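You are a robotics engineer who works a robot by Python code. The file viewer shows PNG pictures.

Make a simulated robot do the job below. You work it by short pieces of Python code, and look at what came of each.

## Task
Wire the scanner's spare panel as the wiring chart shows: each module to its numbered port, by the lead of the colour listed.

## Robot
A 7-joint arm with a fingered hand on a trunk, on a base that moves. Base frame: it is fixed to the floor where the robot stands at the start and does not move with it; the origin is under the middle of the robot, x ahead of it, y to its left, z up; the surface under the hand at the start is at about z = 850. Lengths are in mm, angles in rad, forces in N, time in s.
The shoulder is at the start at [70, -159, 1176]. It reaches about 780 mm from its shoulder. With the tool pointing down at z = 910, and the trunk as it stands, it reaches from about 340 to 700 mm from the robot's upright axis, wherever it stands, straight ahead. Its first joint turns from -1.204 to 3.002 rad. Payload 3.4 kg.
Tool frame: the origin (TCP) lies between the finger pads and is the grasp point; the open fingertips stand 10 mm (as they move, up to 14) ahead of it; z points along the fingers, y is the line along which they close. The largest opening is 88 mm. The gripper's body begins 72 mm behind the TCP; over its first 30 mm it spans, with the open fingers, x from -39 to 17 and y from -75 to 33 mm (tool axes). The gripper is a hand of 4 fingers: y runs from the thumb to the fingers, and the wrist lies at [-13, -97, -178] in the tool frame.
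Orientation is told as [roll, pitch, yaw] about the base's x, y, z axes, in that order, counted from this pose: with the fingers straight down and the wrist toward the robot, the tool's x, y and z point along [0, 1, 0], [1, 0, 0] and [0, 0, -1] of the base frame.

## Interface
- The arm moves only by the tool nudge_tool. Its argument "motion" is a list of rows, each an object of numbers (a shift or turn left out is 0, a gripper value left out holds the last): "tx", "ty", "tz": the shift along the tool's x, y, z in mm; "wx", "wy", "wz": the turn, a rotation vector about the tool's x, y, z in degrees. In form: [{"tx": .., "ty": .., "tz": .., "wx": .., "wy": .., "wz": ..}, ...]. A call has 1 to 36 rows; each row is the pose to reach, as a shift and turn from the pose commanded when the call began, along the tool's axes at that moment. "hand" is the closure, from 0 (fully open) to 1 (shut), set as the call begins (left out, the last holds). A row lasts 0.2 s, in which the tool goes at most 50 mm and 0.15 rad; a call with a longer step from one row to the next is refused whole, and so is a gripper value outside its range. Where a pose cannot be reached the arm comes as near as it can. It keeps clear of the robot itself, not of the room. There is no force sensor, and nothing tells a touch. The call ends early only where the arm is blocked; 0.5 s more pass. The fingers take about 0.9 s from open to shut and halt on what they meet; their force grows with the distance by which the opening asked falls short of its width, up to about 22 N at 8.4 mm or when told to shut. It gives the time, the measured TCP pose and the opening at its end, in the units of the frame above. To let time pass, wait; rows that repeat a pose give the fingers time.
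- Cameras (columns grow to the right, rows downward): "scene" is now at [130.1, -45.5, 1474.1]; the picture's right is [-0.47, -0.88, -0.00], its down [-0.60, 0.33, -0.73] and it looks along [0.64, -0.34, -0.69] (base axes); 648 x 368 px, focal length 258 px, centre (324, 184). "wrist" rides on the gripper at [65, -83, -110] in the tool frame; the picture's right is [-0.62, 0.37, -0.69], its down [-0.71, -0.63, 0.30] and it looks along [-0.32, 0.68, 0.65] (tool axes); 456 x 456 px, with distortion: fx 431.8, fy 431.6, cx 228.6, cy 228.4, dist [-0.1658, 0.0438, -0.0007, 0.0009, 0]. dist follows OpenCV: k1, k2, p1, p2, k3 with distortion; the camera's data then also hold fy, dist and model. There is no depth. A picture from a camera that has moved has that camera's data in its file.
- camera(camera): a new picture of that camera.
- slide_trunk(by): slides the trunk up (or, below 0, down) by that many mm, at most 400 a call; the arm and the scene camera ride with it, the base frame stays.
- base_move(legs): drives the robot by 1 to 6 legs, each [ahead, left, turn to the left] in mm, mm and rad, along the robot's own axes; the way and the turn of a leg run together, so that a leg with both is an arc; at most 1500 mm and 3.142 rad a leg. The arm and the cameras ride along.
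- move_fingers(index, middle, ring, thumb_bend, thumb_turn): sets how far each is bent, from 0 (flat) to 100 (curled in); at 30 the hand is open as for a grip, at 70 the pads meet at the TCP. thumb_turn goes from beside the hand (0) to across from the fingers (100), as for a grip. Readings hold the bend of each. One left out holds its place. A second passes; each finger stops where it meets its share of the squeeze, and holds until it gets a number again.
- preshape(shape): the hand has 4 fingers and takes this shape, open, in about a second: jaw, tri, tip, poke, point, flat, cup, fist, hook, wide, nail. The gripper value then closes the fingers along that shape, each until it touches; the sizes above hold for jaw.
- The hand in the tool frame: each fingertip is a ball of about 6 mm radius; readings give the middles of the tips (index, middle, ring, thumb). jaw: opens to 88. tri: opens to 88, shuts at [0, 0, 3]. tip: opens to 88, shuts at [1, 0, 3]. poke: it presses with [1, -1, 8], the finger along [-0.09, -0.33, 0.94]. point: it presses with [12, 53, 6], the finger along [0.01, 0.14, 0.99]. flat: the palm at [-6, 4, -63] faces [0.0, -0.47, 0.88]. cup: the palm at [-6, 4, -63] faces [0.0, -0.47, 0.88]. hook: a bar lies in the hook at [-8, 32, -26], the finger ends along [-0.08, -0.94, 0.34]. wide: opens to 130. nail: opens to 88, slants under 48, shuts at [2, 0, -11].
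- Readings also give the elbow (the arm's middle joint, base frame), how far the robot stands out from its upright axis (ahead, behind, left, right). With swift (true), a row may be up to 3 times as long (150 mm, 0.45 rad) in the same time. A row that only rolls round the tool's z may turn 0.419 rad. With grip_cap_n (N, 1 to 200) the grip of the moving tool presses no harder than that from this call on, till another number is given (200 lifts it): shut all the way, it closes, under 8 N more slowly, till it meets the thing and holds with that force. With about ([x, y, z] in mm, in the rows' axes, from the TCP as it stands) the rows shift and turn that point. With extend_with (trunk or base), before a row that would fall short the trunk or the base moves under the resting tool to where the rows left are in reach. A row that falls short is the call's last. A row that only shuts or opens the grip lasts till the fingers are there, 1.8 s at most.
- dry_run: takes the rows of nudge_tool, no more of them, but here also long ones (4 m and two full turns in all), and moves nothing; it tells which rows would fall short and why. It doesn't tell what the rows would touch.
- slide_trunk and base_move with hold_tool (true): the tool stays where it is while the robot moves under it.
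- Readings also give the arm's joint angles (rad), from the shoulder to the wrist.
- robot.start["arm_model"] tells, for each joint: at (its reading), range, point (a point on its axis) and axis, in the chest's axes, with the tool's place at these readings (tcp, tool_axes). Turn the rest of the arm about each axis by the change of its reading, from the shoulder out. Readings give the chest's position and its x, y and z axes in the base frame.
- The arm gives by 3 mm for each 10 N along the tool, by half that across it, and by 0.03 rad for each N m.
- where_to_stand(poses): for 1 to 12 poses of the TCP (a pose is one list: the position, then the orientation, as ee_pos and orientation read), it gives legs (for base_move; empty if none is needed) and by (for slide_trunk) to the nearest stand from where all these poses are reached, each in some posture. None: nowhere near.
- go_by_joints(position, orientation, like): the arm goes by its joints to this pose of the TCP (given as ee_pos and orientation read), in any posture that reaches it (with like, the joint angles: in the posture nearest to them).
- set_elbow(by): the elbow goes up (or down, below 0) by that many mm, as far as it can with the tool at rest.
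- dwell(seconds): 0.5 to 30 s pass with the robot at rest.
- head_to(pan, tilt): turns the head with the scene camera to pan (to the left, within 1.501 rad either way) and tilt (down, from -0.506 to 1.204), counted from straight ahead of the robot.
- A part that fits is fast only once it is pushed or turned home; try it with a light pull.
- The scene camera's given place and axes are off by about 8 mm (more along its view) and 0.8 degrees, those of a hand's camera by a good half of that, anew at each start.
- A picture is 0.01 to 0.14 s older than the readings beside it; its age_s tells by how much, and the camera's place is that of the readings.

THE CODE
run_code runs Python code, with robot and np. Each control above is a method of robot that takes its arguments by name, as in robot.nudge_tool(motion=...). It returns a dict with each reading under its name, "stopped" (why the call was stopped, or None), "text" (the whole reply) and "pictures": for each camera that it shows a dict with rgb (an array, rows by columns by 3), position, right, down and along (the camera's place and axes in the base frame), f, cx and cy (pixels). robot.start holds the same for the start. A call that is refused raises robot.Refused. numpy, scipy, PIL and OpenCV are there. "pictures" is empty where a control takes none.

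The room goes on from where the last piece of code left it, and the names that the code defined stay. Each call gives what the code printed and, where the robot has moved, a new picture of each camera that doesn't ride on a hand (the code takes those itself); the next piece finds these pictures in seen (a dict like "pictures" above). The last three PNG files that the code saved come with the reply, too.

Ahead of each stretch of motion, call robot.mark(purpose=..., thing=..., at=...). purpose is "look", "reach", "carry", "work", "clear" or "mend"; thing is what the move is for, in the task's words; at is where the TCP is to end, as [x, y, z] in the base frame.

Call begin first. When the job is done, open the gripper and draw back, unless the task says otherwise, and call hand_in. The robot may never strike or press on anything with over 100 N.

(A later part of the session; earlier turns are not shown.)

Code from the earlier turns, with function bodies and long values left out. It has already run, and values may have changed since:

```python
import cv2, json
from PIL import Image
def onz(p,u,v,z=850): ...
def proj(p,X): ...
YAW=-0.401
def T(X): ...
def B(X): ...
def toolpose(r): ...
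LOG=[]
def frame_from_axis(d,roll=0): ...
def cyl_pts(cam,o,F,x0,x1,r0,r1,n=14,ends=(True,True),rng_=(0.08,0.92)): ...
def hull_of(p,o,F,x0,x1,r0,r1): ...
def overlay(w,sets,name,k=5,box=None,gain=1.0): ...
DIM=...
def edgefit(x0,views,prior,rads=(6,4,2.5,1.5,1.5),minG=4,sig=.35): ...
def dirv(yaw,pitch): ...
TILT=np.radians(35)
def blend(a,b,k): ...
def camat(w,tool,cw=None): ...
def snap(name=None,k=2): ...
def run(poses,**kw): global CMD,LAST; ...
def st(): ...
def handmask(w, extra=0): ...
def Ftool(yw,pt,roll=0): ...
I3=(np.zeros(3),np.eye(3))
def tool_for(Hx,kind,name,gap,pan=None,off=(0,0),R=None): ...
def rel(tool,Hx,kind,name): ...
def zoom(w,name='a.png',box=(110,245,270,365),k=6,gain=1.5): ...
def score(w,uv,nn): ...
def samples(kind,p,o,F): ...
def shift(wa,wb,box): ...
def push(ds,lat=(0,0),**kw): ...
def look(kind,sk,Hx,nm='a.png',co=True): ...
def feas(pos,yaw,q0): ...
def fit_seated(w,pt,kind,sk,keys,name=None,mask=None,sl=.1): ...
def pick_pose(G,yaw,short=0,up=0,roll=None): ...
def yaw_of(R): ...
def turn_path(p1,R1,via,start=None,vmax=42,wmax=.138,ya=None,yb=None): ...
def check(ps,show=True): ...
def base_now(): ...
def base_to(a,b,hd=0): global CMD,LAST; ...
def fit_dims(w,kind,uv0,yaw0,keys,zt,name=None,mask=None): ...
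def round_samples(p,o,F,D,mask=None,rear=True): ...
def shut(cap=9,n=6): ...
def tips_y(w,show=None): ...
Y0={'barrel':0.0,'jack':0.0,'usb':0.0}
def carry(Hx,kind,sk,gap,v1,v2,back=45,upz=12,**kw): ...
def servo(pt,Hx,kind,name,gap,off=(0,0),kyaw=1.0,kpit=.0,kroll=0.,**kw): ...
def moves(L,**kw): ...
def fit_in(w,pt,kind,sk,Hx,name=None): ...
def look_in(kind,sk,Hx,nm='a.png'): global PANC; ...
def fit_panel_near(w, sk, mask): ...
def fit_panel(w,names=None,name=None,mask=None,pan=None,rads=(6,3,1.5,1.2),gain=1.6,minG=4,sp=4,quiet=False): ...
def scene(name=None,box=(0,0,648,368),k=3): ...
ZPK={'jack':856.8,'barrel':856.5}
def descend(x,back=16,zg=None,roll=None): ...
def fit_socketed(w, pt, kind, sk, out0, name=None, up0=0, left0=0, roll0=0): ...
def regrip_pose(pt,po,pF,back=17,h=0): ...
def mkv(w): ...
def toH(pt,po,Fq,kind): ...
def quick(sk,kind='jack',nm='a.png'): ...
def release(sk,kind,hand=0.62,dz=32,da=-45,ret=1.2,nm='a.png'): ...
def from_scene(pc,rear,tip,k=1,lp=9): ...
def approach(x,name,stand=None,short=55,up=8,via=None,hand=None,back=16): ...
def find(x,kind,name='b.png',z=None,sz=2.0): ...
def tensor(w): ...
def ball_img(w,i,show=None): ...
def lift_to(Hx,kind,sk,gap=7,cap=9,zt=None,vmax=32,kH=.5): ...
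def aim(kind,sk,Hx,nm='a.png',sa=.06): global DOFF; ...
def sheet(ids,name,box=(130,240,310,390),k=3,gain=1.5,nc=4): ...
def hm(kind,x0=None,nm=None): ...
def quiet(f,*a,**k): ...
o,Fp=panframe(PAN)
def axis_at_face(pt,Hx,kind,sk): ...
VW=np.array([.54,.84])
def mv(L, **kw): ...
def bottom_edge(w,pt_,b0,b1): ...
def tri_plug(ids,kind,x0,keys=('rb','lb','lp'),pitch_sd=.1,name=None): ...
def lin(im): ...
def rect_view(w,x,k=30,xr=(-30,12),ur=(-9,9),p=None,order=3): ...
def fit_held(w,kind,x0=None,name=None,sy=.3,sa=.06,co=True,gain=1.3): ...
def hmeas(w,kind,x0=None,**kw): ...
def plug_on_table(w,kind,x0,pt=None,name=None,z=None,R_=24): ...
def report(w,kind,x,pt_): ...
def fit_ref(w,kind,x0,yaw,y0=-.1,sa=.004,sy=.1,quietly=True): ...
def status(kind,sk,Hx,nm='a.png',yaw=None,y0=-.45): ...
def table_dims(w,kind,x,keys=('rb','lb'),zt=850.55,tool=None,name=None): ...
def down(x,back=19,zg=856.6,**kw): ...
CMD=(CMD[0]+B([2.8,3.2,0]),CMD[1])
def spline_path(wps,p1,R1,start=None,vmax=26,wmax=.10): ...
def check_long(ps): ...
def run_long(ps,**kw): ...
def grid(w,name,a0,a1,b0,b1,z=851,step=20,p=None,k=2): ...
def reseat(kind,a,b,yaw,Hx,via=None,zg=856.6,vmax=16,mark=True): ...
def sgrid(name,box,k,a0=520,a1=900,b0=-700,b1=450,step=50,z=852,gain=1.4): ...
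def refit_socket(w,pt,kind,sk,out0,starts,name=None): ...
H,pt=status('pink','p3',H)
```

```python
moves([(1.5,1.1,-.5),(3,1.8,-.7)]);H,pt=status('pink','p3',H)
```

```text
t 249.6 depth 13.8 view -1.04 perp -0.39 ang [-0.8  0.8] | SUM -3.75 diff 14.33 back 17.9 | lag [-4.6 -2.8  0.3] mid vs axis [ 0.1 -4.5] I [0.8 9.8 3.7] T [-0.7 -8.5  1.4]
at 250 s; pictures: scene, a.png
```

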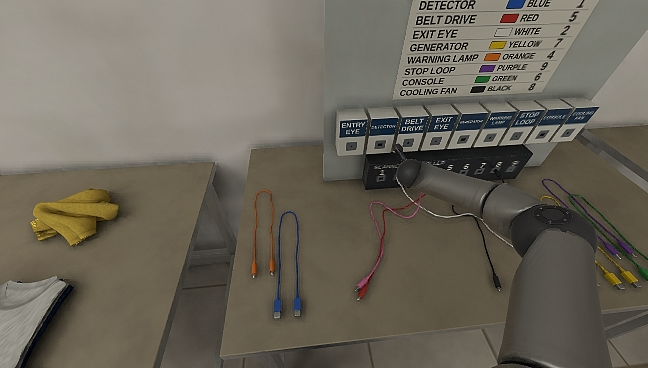

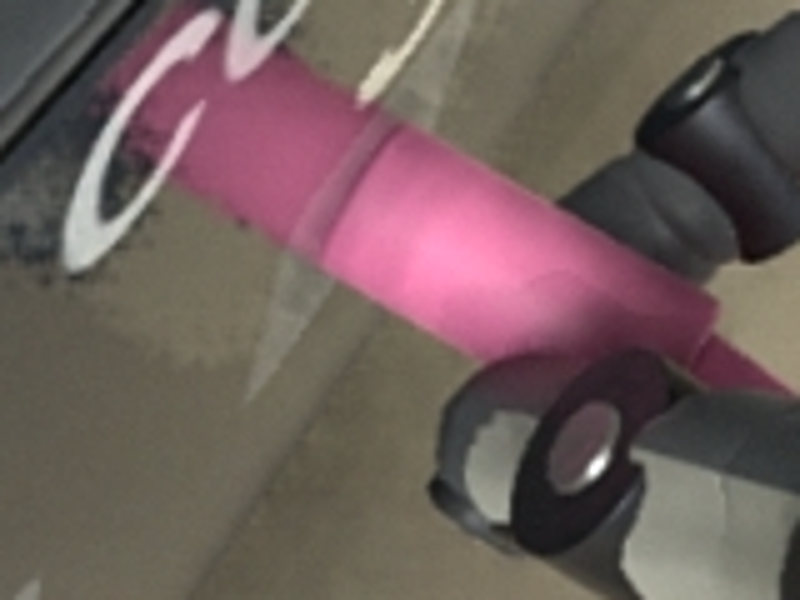

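```python
robot.mark(purpose='work',thing='light pull on the pink plug',at=(CMD[0]+Fp@[-8,-4,1]).tolist())
moves([(-4,-2.2,.6),(-8.2,-4.2,1.2)]);H,pt=status('pink','p3',H,nm='b.png')
w,pt=release('p3','pink',hand=0.66,ret=2.0)
pc=sgrid('c.png',(230,150,450,340),5,a0=500)
```

```text
t 250.6 depth 13.9 view -0.76 perp 0.25 ang [-0.8  1.2] | SUM -2.79 diff 14.24 back 19.4 | lag [1.3 0.8 0.2] mid vs axis [-0.3 -3.3] I [1.1 9.5 3.9] T [ 0.5 -8.5  2.2]
t 252.5 cmd [839.3 -60.3 931.7] ee-cmd [-1.5 -0.4  1.9] [ 0.    -0.    -0.001] gap 29.8 tips [0.9, 21.2, 4.3] [0.5, -22.4, 2.4] q [ 1.7   1.01  1.13  1.57  0.74  1.23 -0.58]
panel p2 p9 tool corr [-0.76 -0.27  0.58] [ 0.001 -0.001 -0.001] sd [0.1  0.07 0.21] n,med (278, 0.09)
socketed out 0.6 axis left,up [-0.7 -1.5] sd [0.9 1.7] off [-0.04 -0.13] 62 0.13
at 253 s; pictures: scene, b.png, a.png, c.png
```

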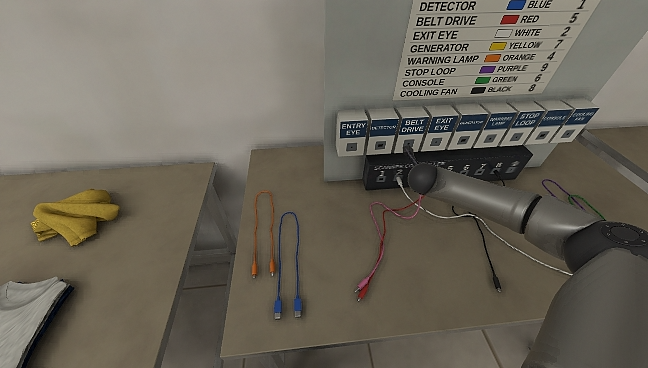

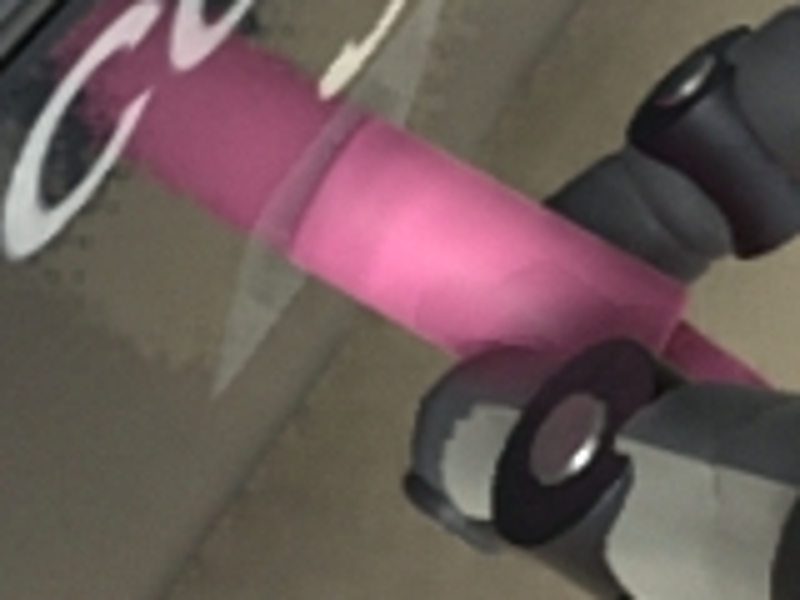

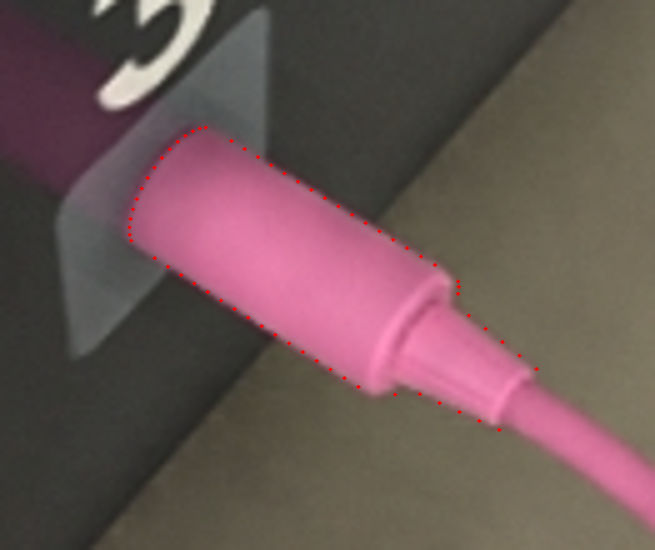

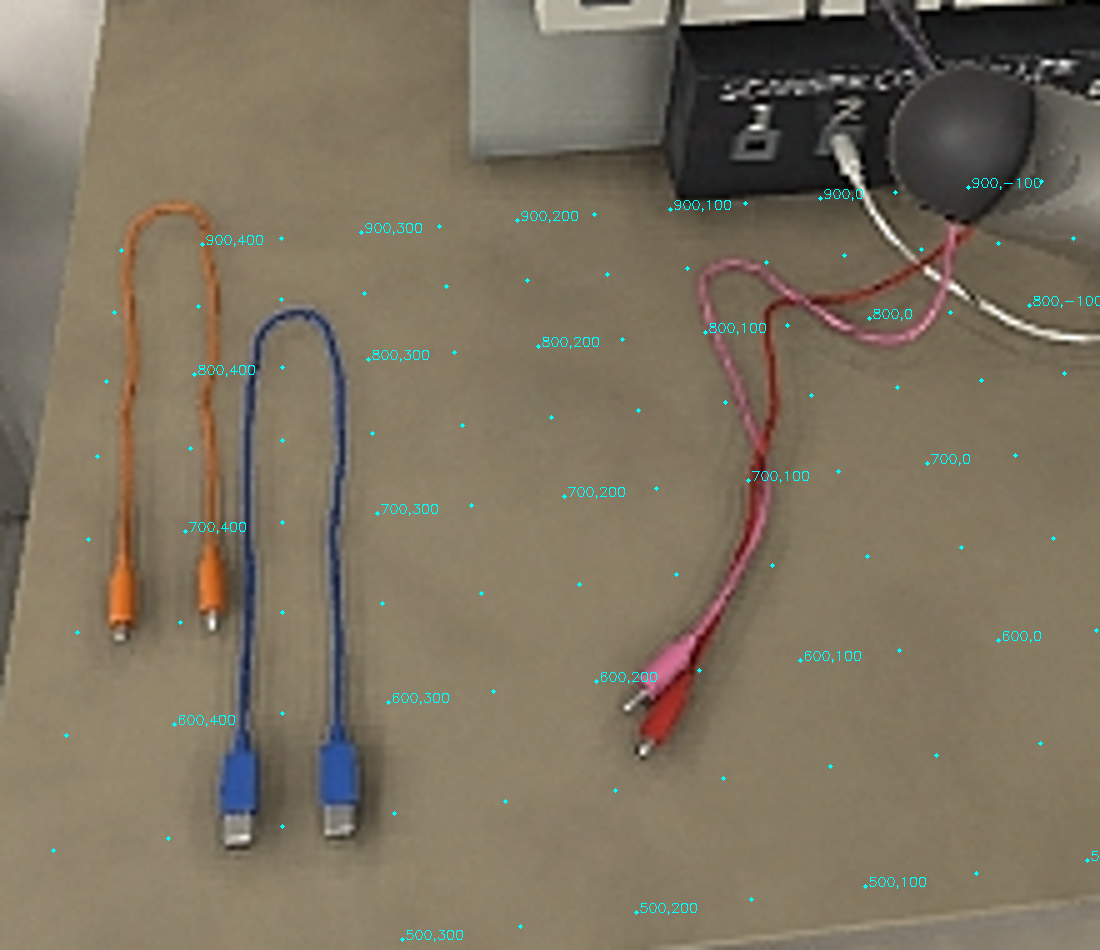

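```python
ids=[i for i,w in enumerate(LOG) if w['r']['t'] in (209.5,211.1,212.7)];print(ids)
zoom(LOG[ids[0]],'a.png',box=(105,175,255,305),k=7,gain=1.3);zoom(LOG[ids[1]],'b.png',box=(130,90,310,260),k=6,gain=1.3)
```

```text
[113, 114, 115]
at 253 s; pictures: a.png, b.png
```

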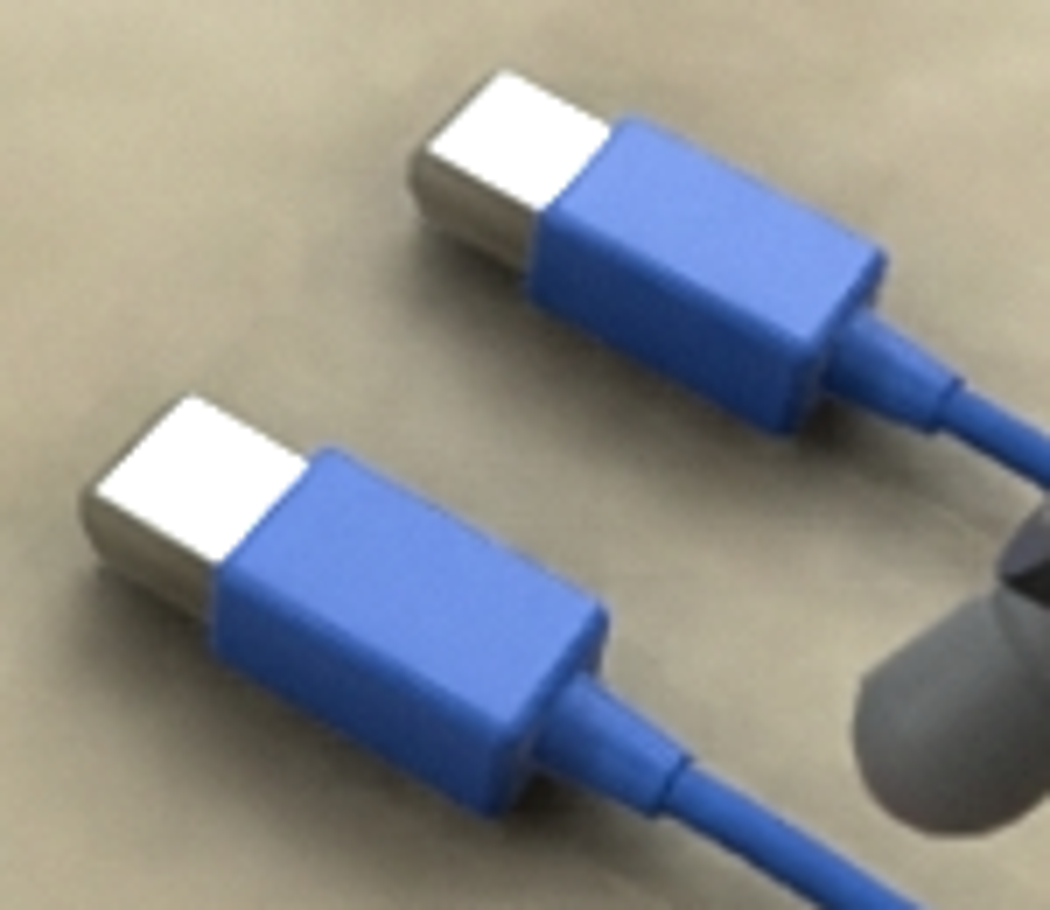

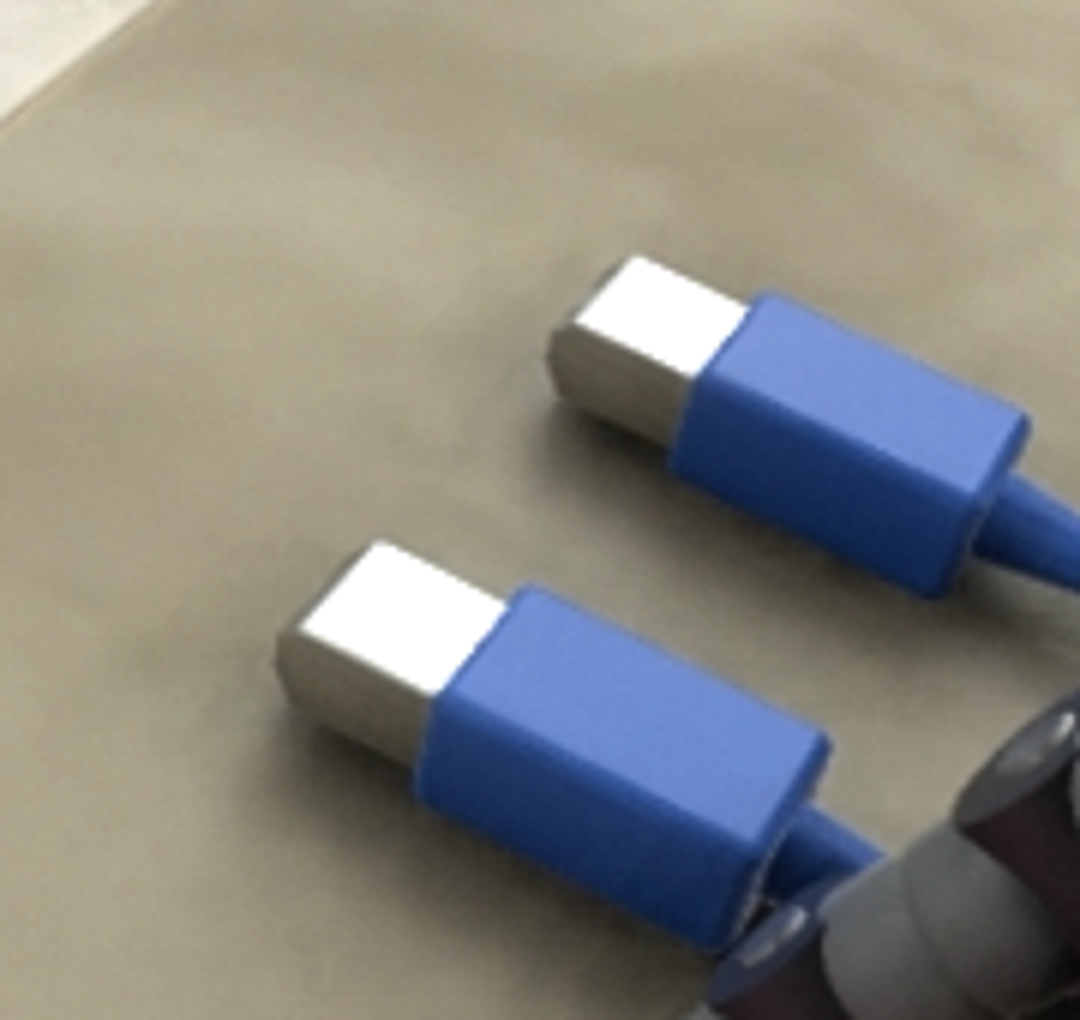

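```python
def box_hull(p,o_,F,x0,x1,wy,wz):
    P=np.array([[x_,sy*wy,sz*wz] for x_ in (x0,x1) for sy in (1,-1) for sz in (1,-1)])
    return cv2.convexHull(proj(p,o_+P@F.T).astype(np.float32))
def box_samples(p,o_,F,D):
    c=F.T@(p['position']-o_);rr=D['rr'];lo=np.array([-D['lb']+rr,-D['wb']+rr,-D['tb']+rr]);hi=np.array([-rr,D['wb']-rr,D['tb']-rr]);E=np.eye(3);S=[]
    Hboot=hull_of(p,o_,F,-D['lb']-D['ls'],-D['lb'],D['rs1'],D['rs0']);Hsh=box_hull(p,o_,F,0,D['lp'],D['ws'],D['ts']);Hb=box_hull(p,o_,F,-D['lb'],0,D['wb'],D['tb'])
    ins=lambda Hh,P,m:cv2.pointPolygonTest(Hh,tuple(map(float,proj(p,o_+F@P)[0])),True)>-m
    # the camera is always above and to the left: fixed list of outline edges (axis, normals)
    edges=[(0,(0,-1,0),(0,0,1),14,1),(0,(0,1,0),(0,0,-1),14,1),(1,(1,0,0),(0,0,1),8,1),(2,(1,0,0),(0,1,0),6,1)]
    behind=c[0]<-D['lb']
    edges+=[(2,(-1,0,0),(0,-1,0),4,.6),(1,(-1,0,0),(0,0,-1),6,.6),(1,(-1,0,0),(0,0,1),8,1),(2,(-1,0,0),(0,1,0),6,1)]
    for ax,n1,n2,n,wt in edges:
        n1=np.array(n1,float);n2=np.array(n2,float);base=np.where(n1+n2>0,hi,lo)
        for u in np.linspace(.06,.94,n):
            P=base.copy();P[ax]=lo[ax]+(hi[ax]-lo[ax])*u;v=c-P;v1,v2=v@n1,v@n2;ok=True;w_=wt
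            m=n1*abs(v2)+n2*abs(v1);m/=np.linalg.norm(m)
            if v1*v2>0:
                ok=v1>0 and n1[0]<0 and n2[2]>0;w_=.4
                if n1[0]>0 and v1>0:ok=False
            P=P+rr*m
            if n1[0]<0 and ins(Hboot,P,1.5):ok=False
            if n1[0]>0 and ins(Hsh,P,1.):w_*=D.get('fw',.5)
            S.append((P,E[ax],ok,w_))
    L=D['lp']-D['ch']
    for sy,sz,wt in ((-1,1,.6),(1,1,.4),(1,-1,.4)):
        for u in np.linspace(.12,.92,7):
            P=np.array([L*u,sy*D['ws'],sz*D['ts']]);S.append((P,E[0],not ins(Hb,P,1.5),wt*D.get('sw',1)))
    for u in np.linspace(-.7,.7,6):S.append((np.array([L,u*D['ws'],D['ts']]),E[1],True,.3*D.get('sw',1)))
    for P,Tn in cyl_pts(p['position'],o_,F,-D['lb']-D['ls'],-D['lb'],D['rs1'],D['rs0'],n=6,ends=(False,False)):S.append((P,Tn,not ins(Hb,P,1.5),.4))
    return S
def samples(kind,p,o_,F):
    D=DIM[kind];return box_samples(p,o_,F,D) if 'wb' in D else round_samples(p,o_,F,D)
def plugmask(w,Hx,kind):
    p=camat(w,I3);F=Ftool(*Hx[3:]);D=DIM[kind];hm_=handmask(w,2)
    if 'wb' in D:Hs=[box_hull(p,Hx[:3],F,-D['lb']-10,0,D['wb'],D['tb']),box_hull(p,Hx[:3],F,0,D['lp'],D['ws'],D['ts'])]
    else:Hs=[hull_of(p,Hx[:3],F,-D['lb']-10,0,D['rb'],D['rb']),hull_of(p,Hx[:3],F,0,D['lp'],D['rp'],D['rp'])]
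    return lambda uv:np.array([all(cv2.pointPolygonTest(h,(float(u),float(v)),True)<-3 for h in Hs) for u,v in uv])&hm_(uv)
DIM['usb']=dict(wb=8.2,tb=6.,lb=25.,rr=1.2,ws=6.2,ts=3.7,lp=13.,ch=1.6,rs0=4.,rs1=2.7,ls=11.);ZPK['usb']=856.5
wa,wb_=LOG[113],LOG[114]
ta=(wa['cmd'][0]+B([2.8,3.2,.6]),wa['tool'][1]);tb_=(wb_['cmd'][0]+B([2.8,3.2,1.3]),wb_['tool'][1])
xs=[]
for uv in ((105+262/7,175+530/7),(105+578/7,175+185/7)):
    a=T(onz(camat(wa,ta),*uv,860));x,_=plug_on_table(wa,'usb',np.r_[a[:2],856.5,np.radians(181)],ta,'a.png',R_=10);xs.append(x)
keys=('wb','tb','lb','rr','ws','ts','ch','rs0','rs1');D0=DIM['usb'];views=[]
for w_,t_,iv in ((wa,ta,0),(wb_,tb_,1)):
    for j in (0,1):
        def fn(x,w_=w_,t_=t_,j=j,iv=iv):
            D=dict(D0);D.update(zip(keys,x[9:]));q=x[3*j:3*j+3];p=camat(w_,(t_[0]+iv*B([x[6],x[7],0]),t_[1]))
            oo=B([q[0],q[1],850.55+D['tb']+x[8]]);F=frame_from_axis(dirv(YAW+q[2],0));return p,oo,F,box_samples(p,oo,F,D)
        views.append((w_,fn,handmask(w_,2)))
x0=np.r_[xs[0][[0,1,3]],xs[1][[0,1,3]],0,0,0,[D0[k] for k in keys]]
x,sd,info=edgefit(x0,views,lambda x:(x-x0)/np.r_[5,5,.2,5,5,.2,1.5,1.5,.2,[1.5,1.5,1.5,.3,1,1,1,.5,.5]],rads=(5,4,3,2,1.5,1.5))
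print(x[:9].round(2),dict(zip(keys,x[9:].round(2))),sd[9:].round(2),[(i['n'],round(i['med'],2)) for i in info])
overlay(wa,[(info[0]['uv'],(255,0,0)),(info[1]['uv'],(255,0,0))],'a.png',6);overlay(wb_,[(info[2]['uv'],(255,0,0)),(info[3]['uv'],(255,0,0))],'b.png',5);xU=x
```

```text
plug [555.6 321.2 856.6] yaw,pitch [178.5   0.1  -0.5] n 64 med 0.33
plug [555.9 366.4 855.5] yaw,pitch [179.6   1.3   4.4] n 81 med 0.36
[555.05 322.11   3.13 555.89 366.08   3.13   0.7    2.23  -0.06] {'wb': np.float64(7.56), 'tb': np.float64(5.67), 'lb': np.float64(25.77), 'rr': np.float64(1.2), 'ws': np.float64(5.64), 'ts': np.float64(3.98), 'ch': np.float64(1.98), 'rs0': np.float64(3.89), 'rs1': np.float64(2.42)} [0.11 0.11 0.12 0.28 0.07 0.09 0.16 0.22 0.19] [(83, 0.11), (82, 0.13), (75, 0.23), (86, 0.15)]
at 253 s; pictures: a.png, b.png
```

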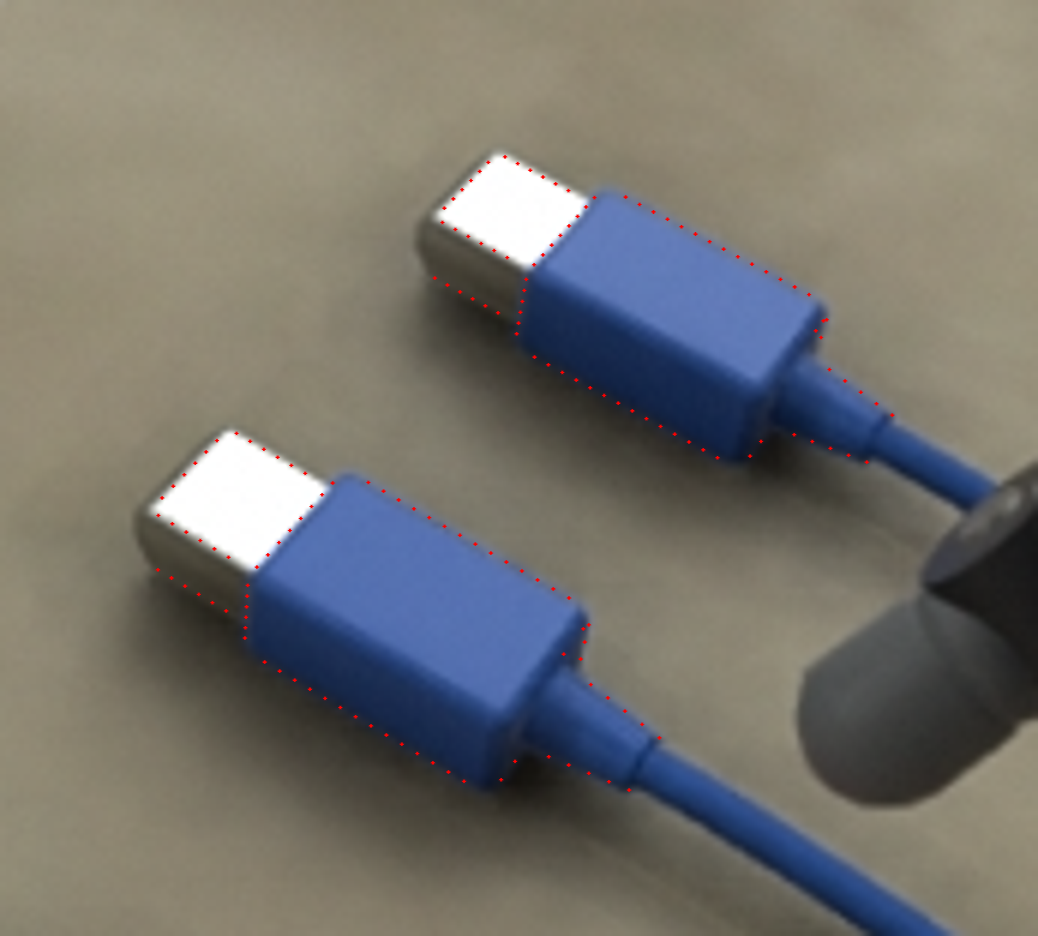

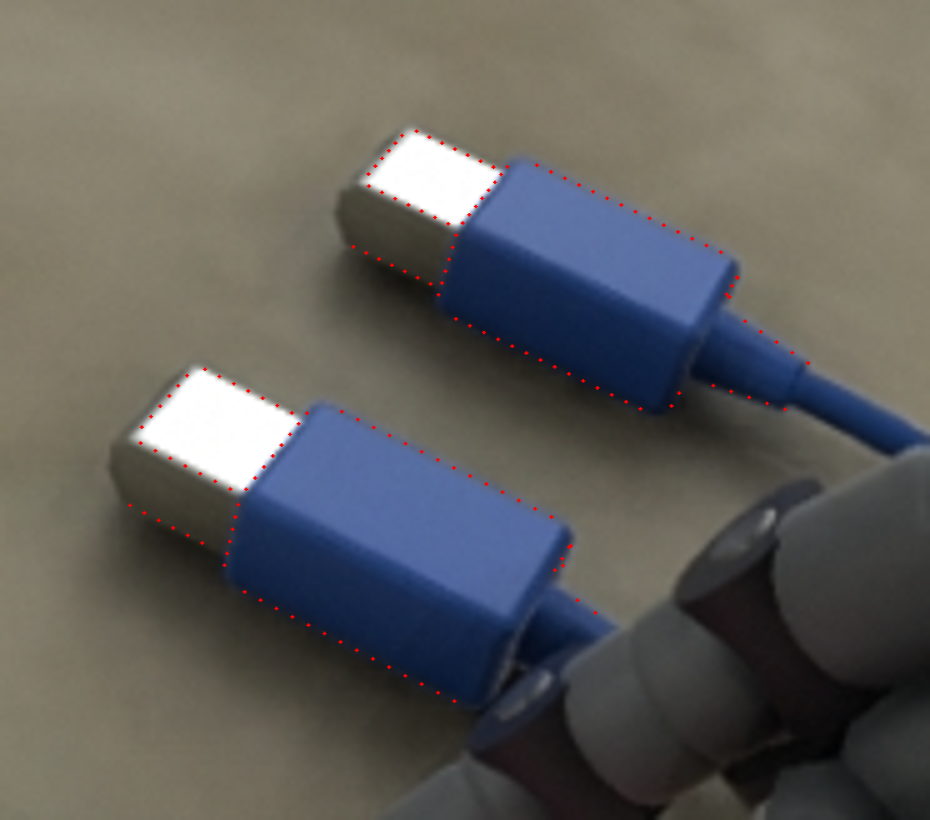

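```python
DIM['usb'].update(wb=7.56,tb=5.67,lb=25.77,ws=5.75,ts=3.9,lp=12.6,ch=1.6,rs0=3.9,rs1=2.45);ZPK['usb']=856.2;Y0['usb']=-.3
x=np.array([555.9,366.1,856.2,3.13]);BK=18
ok=approach(x,'blue plug for port 1',back=18,short=50,up=8,hand=0.73)
if ok: w=snap('b.png');x,med=plug_on_table(w,'usb',x,name='a.png')
```

```text
wrist max a 716.0
25 rows; every row is in reach | model end q [ 0.8   0.27  2.29  1.51  1.57  1.66 -2.97] margin 0.03
t 259.7 cmd [604.5 368.4 907.4] ee-cmd [-0.3 -0.   0.2] [-0.001  0.002 -0.005] gap 25.3 tips [0.6, 16.7, 3.6] [0.2, -18.5, 2.2] q [ 1.95  0.14  0.63  1.53  0.14 -0.9  -1.17]
plug [555.3 365.1 856.1] yaw,pitch [179.2  -0.4  -0.1] n 85 med 0.13
at 260 s; pictures: scene, b.png, a.png
```

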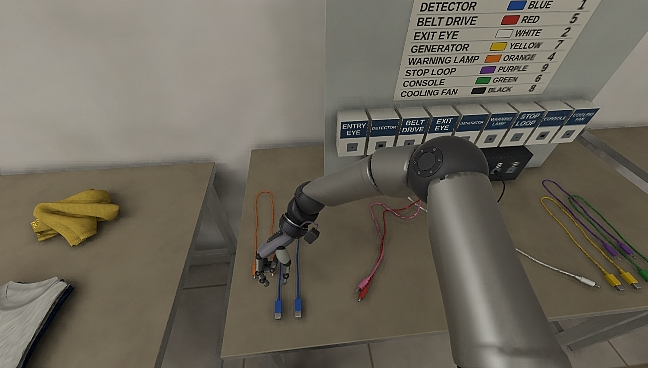

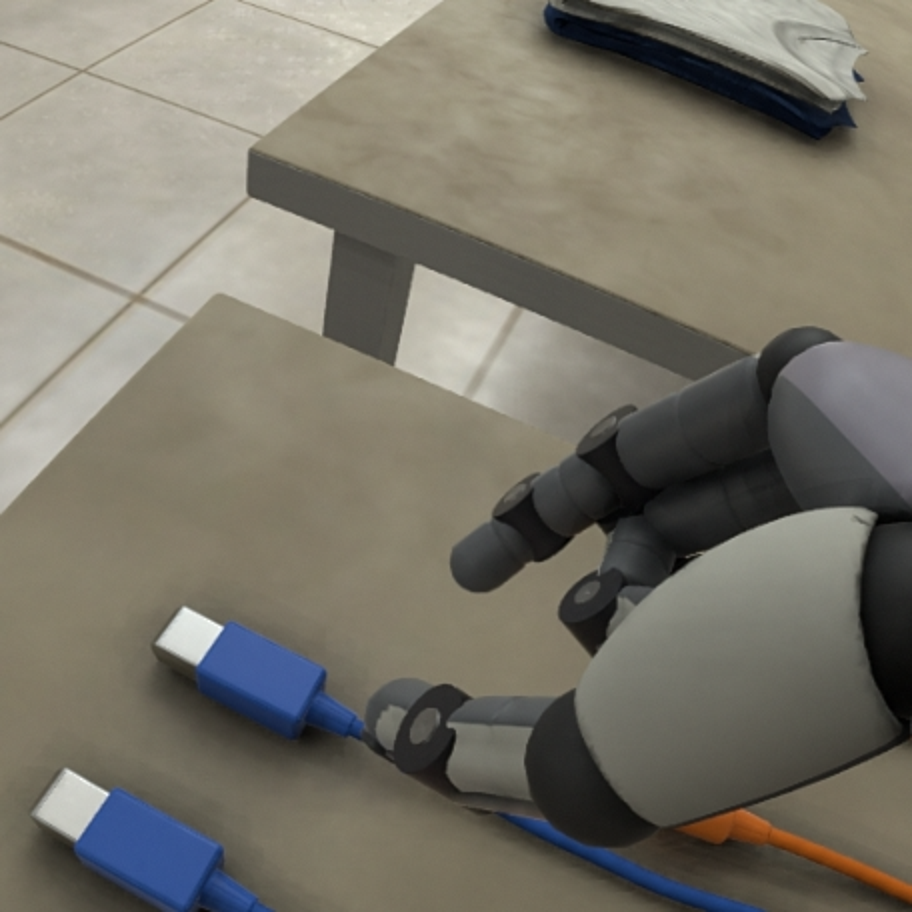

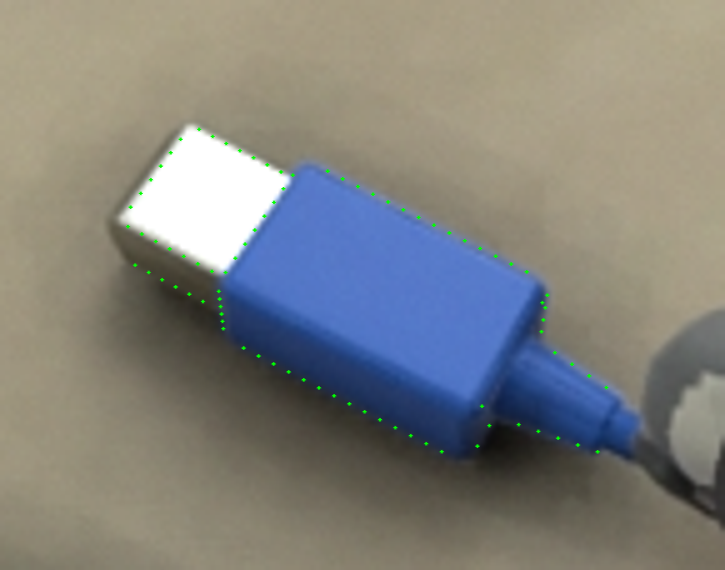

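```python
down(x,back=17.5,zg=856.5);w=snap();x2,med=plug_on_table(w,'usb',x,R_=10);a,b=tips_y(w)
m_=T(w['tool'][0]+w['tool'][1]@(a+b)/2);e=frame_from_axis(dirv(x2[3],0)).T@(m_-x2[:3]);print('mid in plug',e.round(1));zoom(w,'b.png',box=(90,220,320,390),k=4)
if abs(e[1])<3.5 and med<.25:
    run([CMD]*4,hand=1.0,grip_cap_n=200);st();H=hm('usb');fit_held(LOG[-1],'usb',H,name='a.png');HR=H.copy()
```

```text
t 261.3 cmd [574.7 365.6 858.8] ee-cmd [-0.   0.2  1.3] [-0.001  0.002 -0.002] gap 25.3 tips [0.6, 16.7, 3.6] [0.2, -18.5, 2.2] q [ 1.86  0.15  0.62  1.6   0.12 -0.76 -1.23]
plug [556.  365.1 856.3] yaw,pitch [179.6   0.4   2. ] n 64 med 0.25
mid in plug [-17.3   0.2   1.1]
t 263.1 cmd [574.7 365.6 858.8] ee-cmd [-0.2 -0.   0.9] [ 0.     0.002 -0.002] gap 12.8 tips [1.4, 12.8, 2.4] [-0.1, -11.1, 1.7] q [ 1.86  0.15  0.62  1.6   0.12 -0.76 -1.23]
uI 10.85 uT -9.36 SUM 1.50 diff 20.21 mid [-17.1  -0.5   0.6] ang [-2.3 -0.   2.1] I [ 0.5 13.   3.5] T [ -0.3 -11.7   1.6]
held [13.82 -0.61 12.78] yaw,pitch(,roll) [-2.4 -0.2  2.2] mid in plug [-17.1  -0.5   0.6] span 24.7 n 62 med 0.15
at 263 s; pictures: scene, b.png, a.png
```

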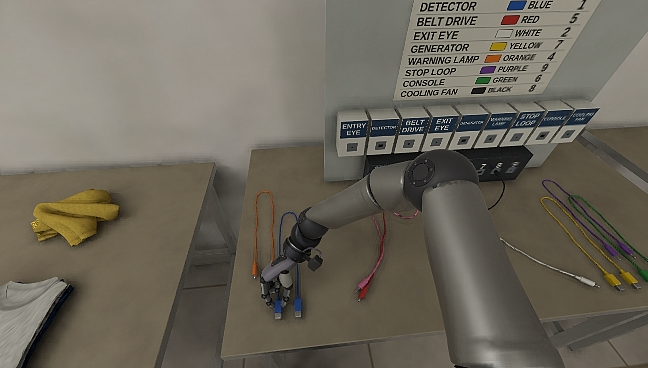

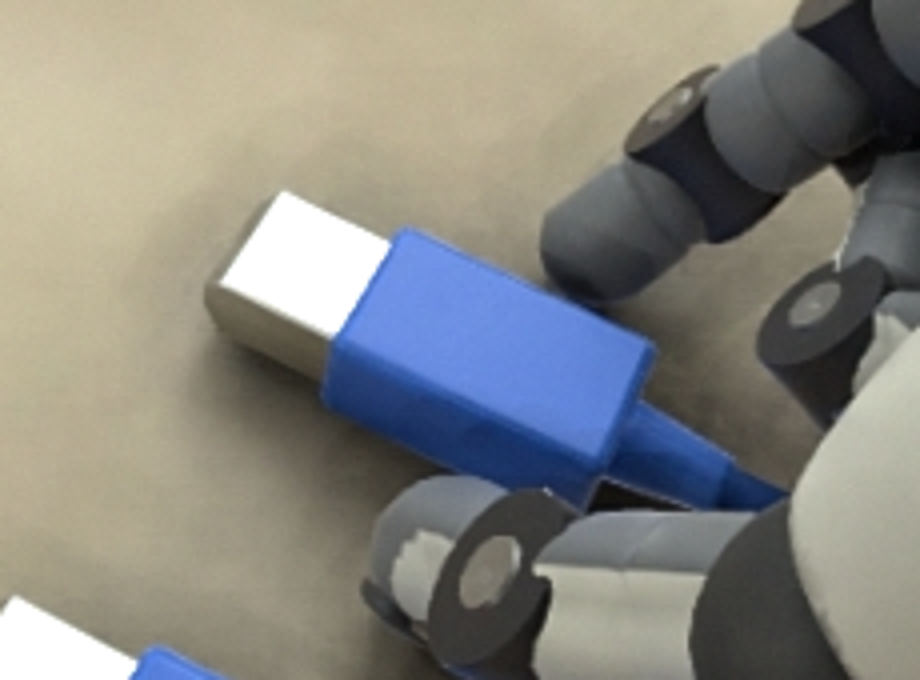

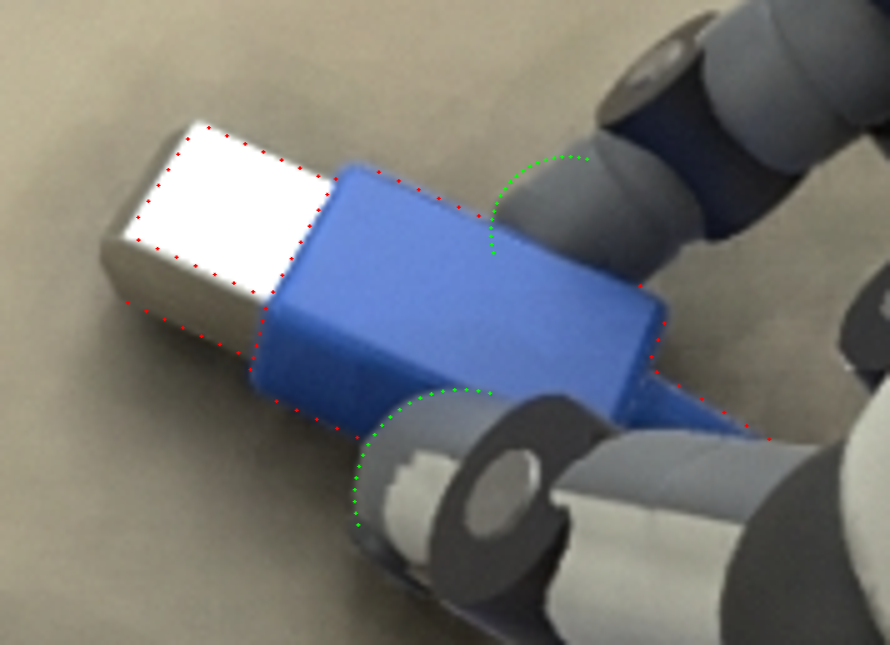

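```python
Hm=H.copy();Hm[5]*=.5
p1,R1=tool_for(Hm,'usb','p1',8);e_=T(p1);c0=CMD[0].copy()
pre=[(c0+[0,0,3],CMD[1])]
ps=pre+spline_path([(577,368,878,175),(610,390,895,138),(690,375,900,88),(775,270,905,42),(828,110,908,8),(e_[0]-16,e_[1]+6,e_[2]+1,None)],p1,R1,start=pre[-1],vmax=36,wmax=.115)
robot.mark(purpose='carry',thing='blue plug to port 1',at=p1.tolist())
if check_long(ps):
    run_long(ps);st()
    w=snap();H=fit_held(w,'usb',H,name='a.png');pt=fit_panel(w,mask=plugmask(w,H,'usb'),name='b.png');e=rel(pt,H,'usb','p1');DOFF=pt[0]-blend(w['cmd'],toolpose(w['r']),.6)[0]
```

```text
32 rows; every row is in reach
t 270.1 cmd [866.4  48.7 903.7] ee-cmd [-0.5 -3.2  1.6] [ 0.002  0.003 -0.003] gap 12.9 tips [1.4, 12.8, 2.4] [-0.1, -11.1, 1.7] q [ 1.65  0.63  1.08  1.42  0.84  1.4  -0.3 ]
held [13.33 -0.13 13.76] yaw,pitch(,roll) [-1.7  0.8 -3. ] mid in plug [-17.2  -0.5   1.3] span 24.4 n 61 med 0.25
panel p1 p9 tool corr [ 0.13 -0.87  0.99] [-0.002  0.001 -0.001] sd [0.1  0.22 0.31] n,med (336, 0.14)
tip rel socket (in,left,up) [-7.93 -2.8   0.36] axis left,up deg [-0.7 -0.9] roll -4.1
at 271 s; pictures: scene, a.png, b.png
```

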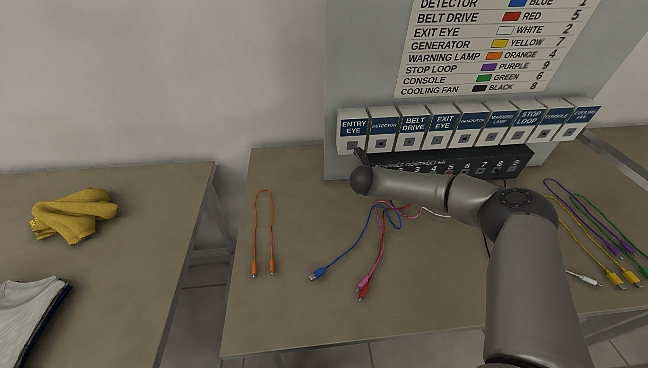

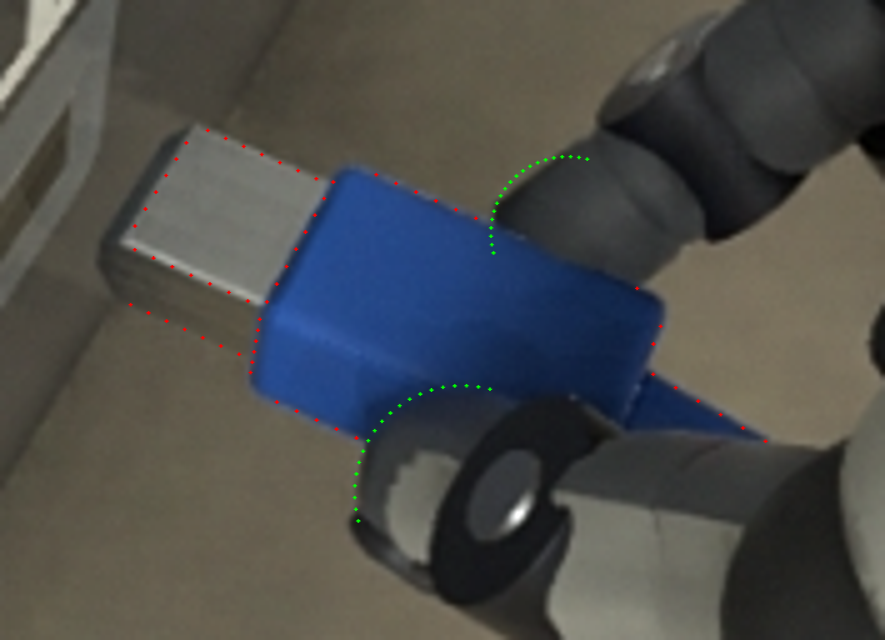

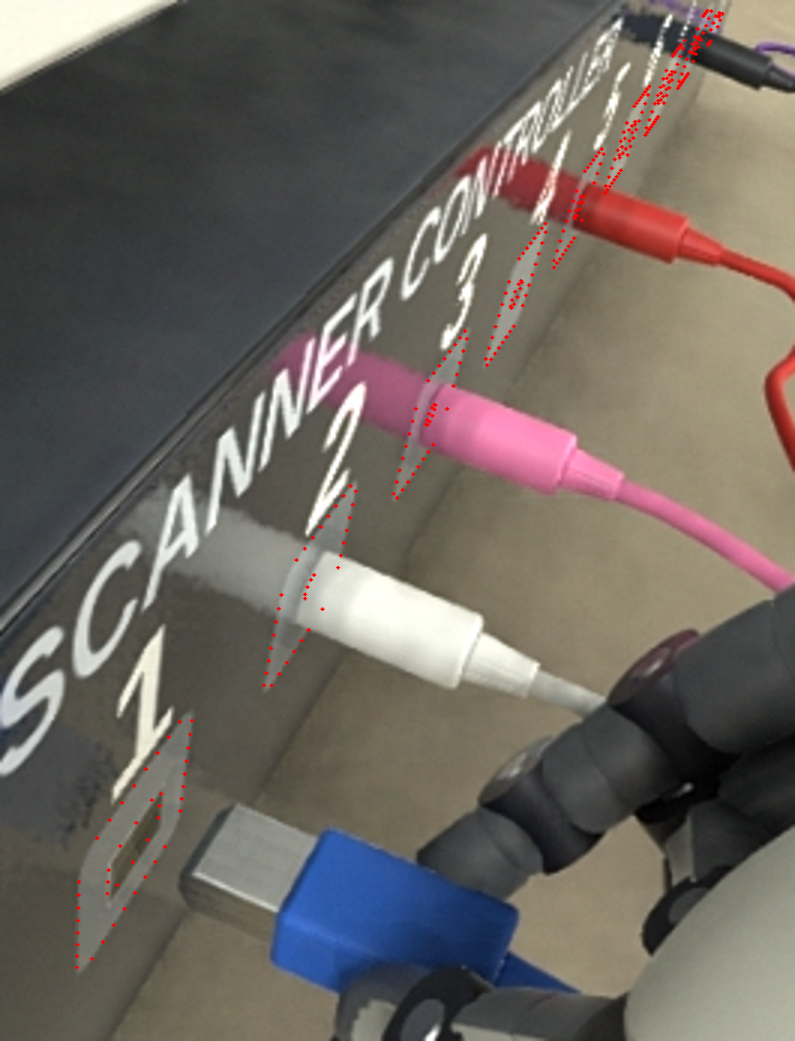

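```python
def fit_dims_held(w,kind,x0,keys,roll,sr=.004,name=None):
    p=camat(w,I3);D0=DIM[kind];a,b=tips_y(w);mk=handmask(w,-1.)
    def fn(x):
        D=dict(D0);D.update(zip(keys,x[6:]));F=Ftool(*x[3:6]);return p,x[:3],F,box_samples(p,x[:3],F,D)
    xx=np.r_[x0[:5],roll,[D0[k] for k in keys]]
    x,sd,info=edgefit(xx,[(w,fn,mk)],lambda x:(x-xx)/np.r_[1,1,1,.05,.05,sr,[1]*len(keys)],rads=(2.5,2,1.5,1.5))
    if name:overlay(w,[(info[0]['uv'],(255,0,0))],name,6,gain=1.4)
    print(x[:3].round(2),np.degrees([x[3],x[4]-TILT,x[5]]).round(1),dict(zip(keys,x[6:].round(2))),sd[:6].round(3),info[0]['n'],round(info[0]['med'],2));return x
print(HR[:3].round(2))
x=fit_dims_held(w,'usb',HR,('ws','ts','ch'),-.009,name='a.png')
im=rect_view(w,x[:6],k=24,xr=(-28,16),ur=(-11,11));Image.fromarray(np.clip(im*1.8,0,255).astype(np.uint8)).save('b.png')
```

```text
[13.79 -0.57 12.83]
[13.34 -0.16 13.67] [-1.5  1.2 -0.5] {'ws': np.float64(5.99), 'ts': np.float64(3.74), 'ch': np.float64(1.26)} [0.221 0.255 0.325 0.013 0.019 0.004] 62 0.14
at 271 s; pictures: a.png, b.png
```

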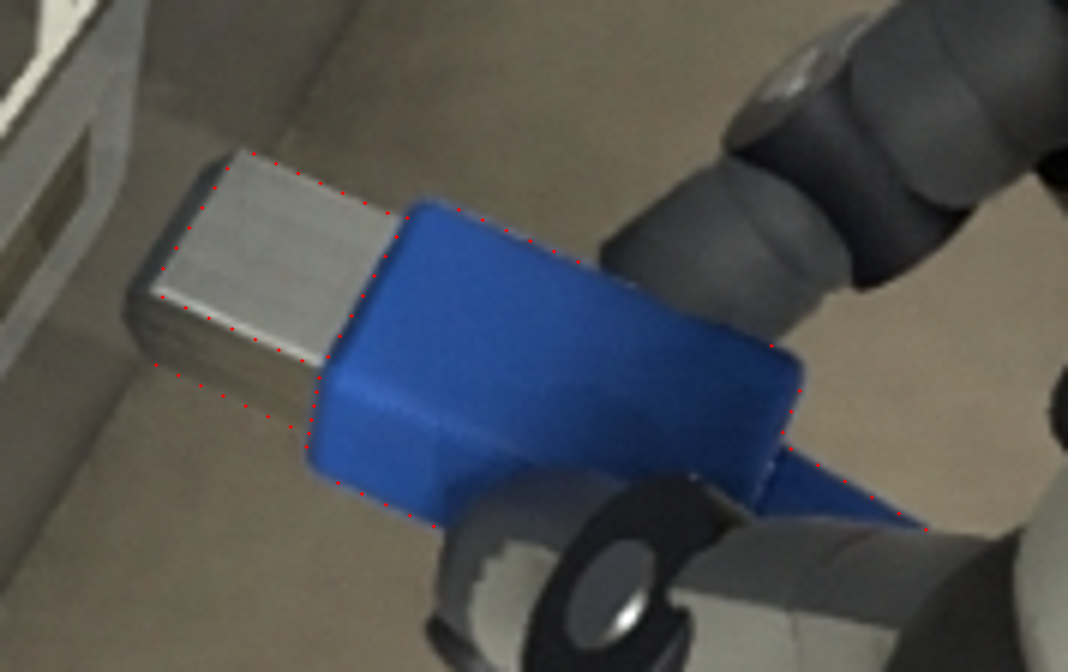

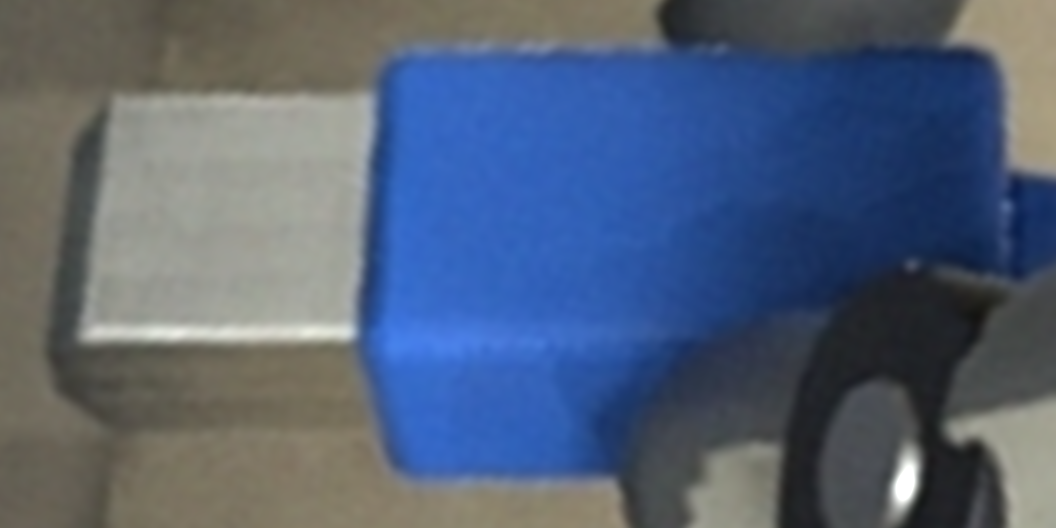

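```python
DIM['usb'].update(ws=5.99,ts=3.74,lp=12.9,ch=1.56)
CMD=(CMD[0]+B([0,-2,0]),CMD[1]);DOFF=DOFF+B([0,.8,0])
H=x[:6].copy();rel(pt,H,'usb','p1')
robot.mark(purpose='work',thing='blue plug into port 1',at=tool_for(H,'usb','p1',-12.9)[0].tolist())
servo(pt,H,'usb','p1',1.5,off=tuple(-.4*VW),kyaw=1,kpit=.7,kroll=1,vmax=4,nmin=2);H,pt=status('usb','p1',H);rel(pt,H,'usb','p1')
```

```text
tip rel socket (in,left,up) [-7.68 -2.83  0.35] axis left,up deg [-1.  -1.3] roll -1.6
t 271.9 depth -1.4 view -0.53 perp -0.99 ang [-1.3  0.2] | SUM 1.40 diff 20.33 back 17.2 | lag [-0.1  1.3  0.3] mid vs axis [ 0.9 -0.3] I [ 0.5 13.   3.5] T [ -0.1 -11.9   1.8]
tip rel socket (in,left,up) [-1.41  0.54 -0.99] axis left,up deg [-1.3  0.2] roll 1.7
at 272 s; pictures: scene, a.png
```

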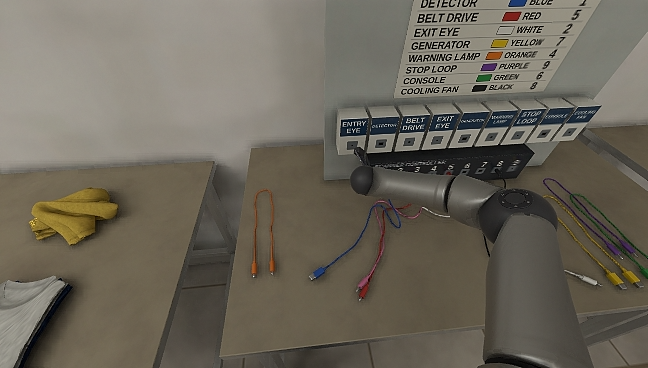

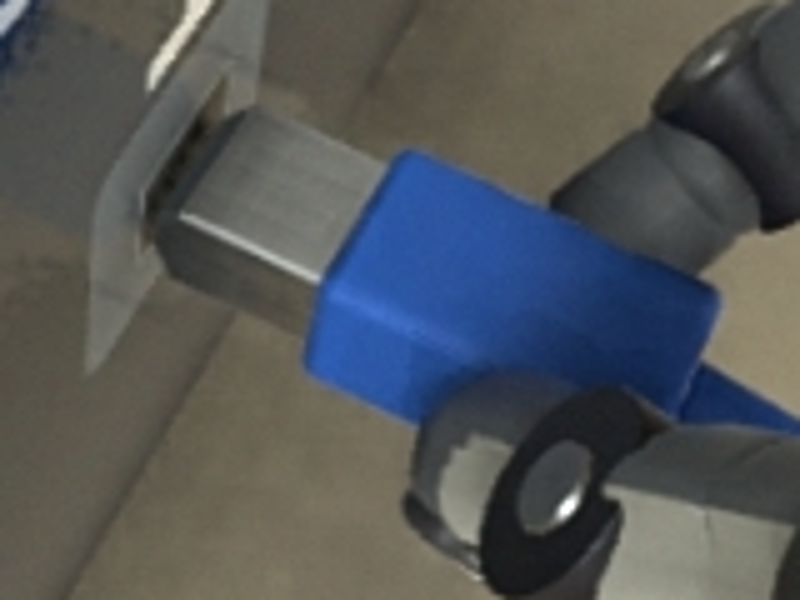

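```python
moves([(1.2,-.8,.8),(3.5,-.8,.8),(6.5,-.5,.7)]);H,pt=status('usb','p1',H);rel(pt,H,'usb','p1')
```

```text
t 273.1 depth 3.8 view -1.97 perp -0.19 ang [ 2.8 -1.7] | SUM 1.76 diff 20.47 back 16.4 | lag [-2.1 -0.1 -0.5] mid vs axis [-2.8 -0.3] I [ 3.4 14.7  5.5] T [ -0.1 -10.2   1.8]
tip rel socket (in,left,up) [ 3.82 -0.72 -1.87] axis left,up deg [ 2.8 -1.7] roll 2.8
at 274 s; pictures: scene, a.png
```

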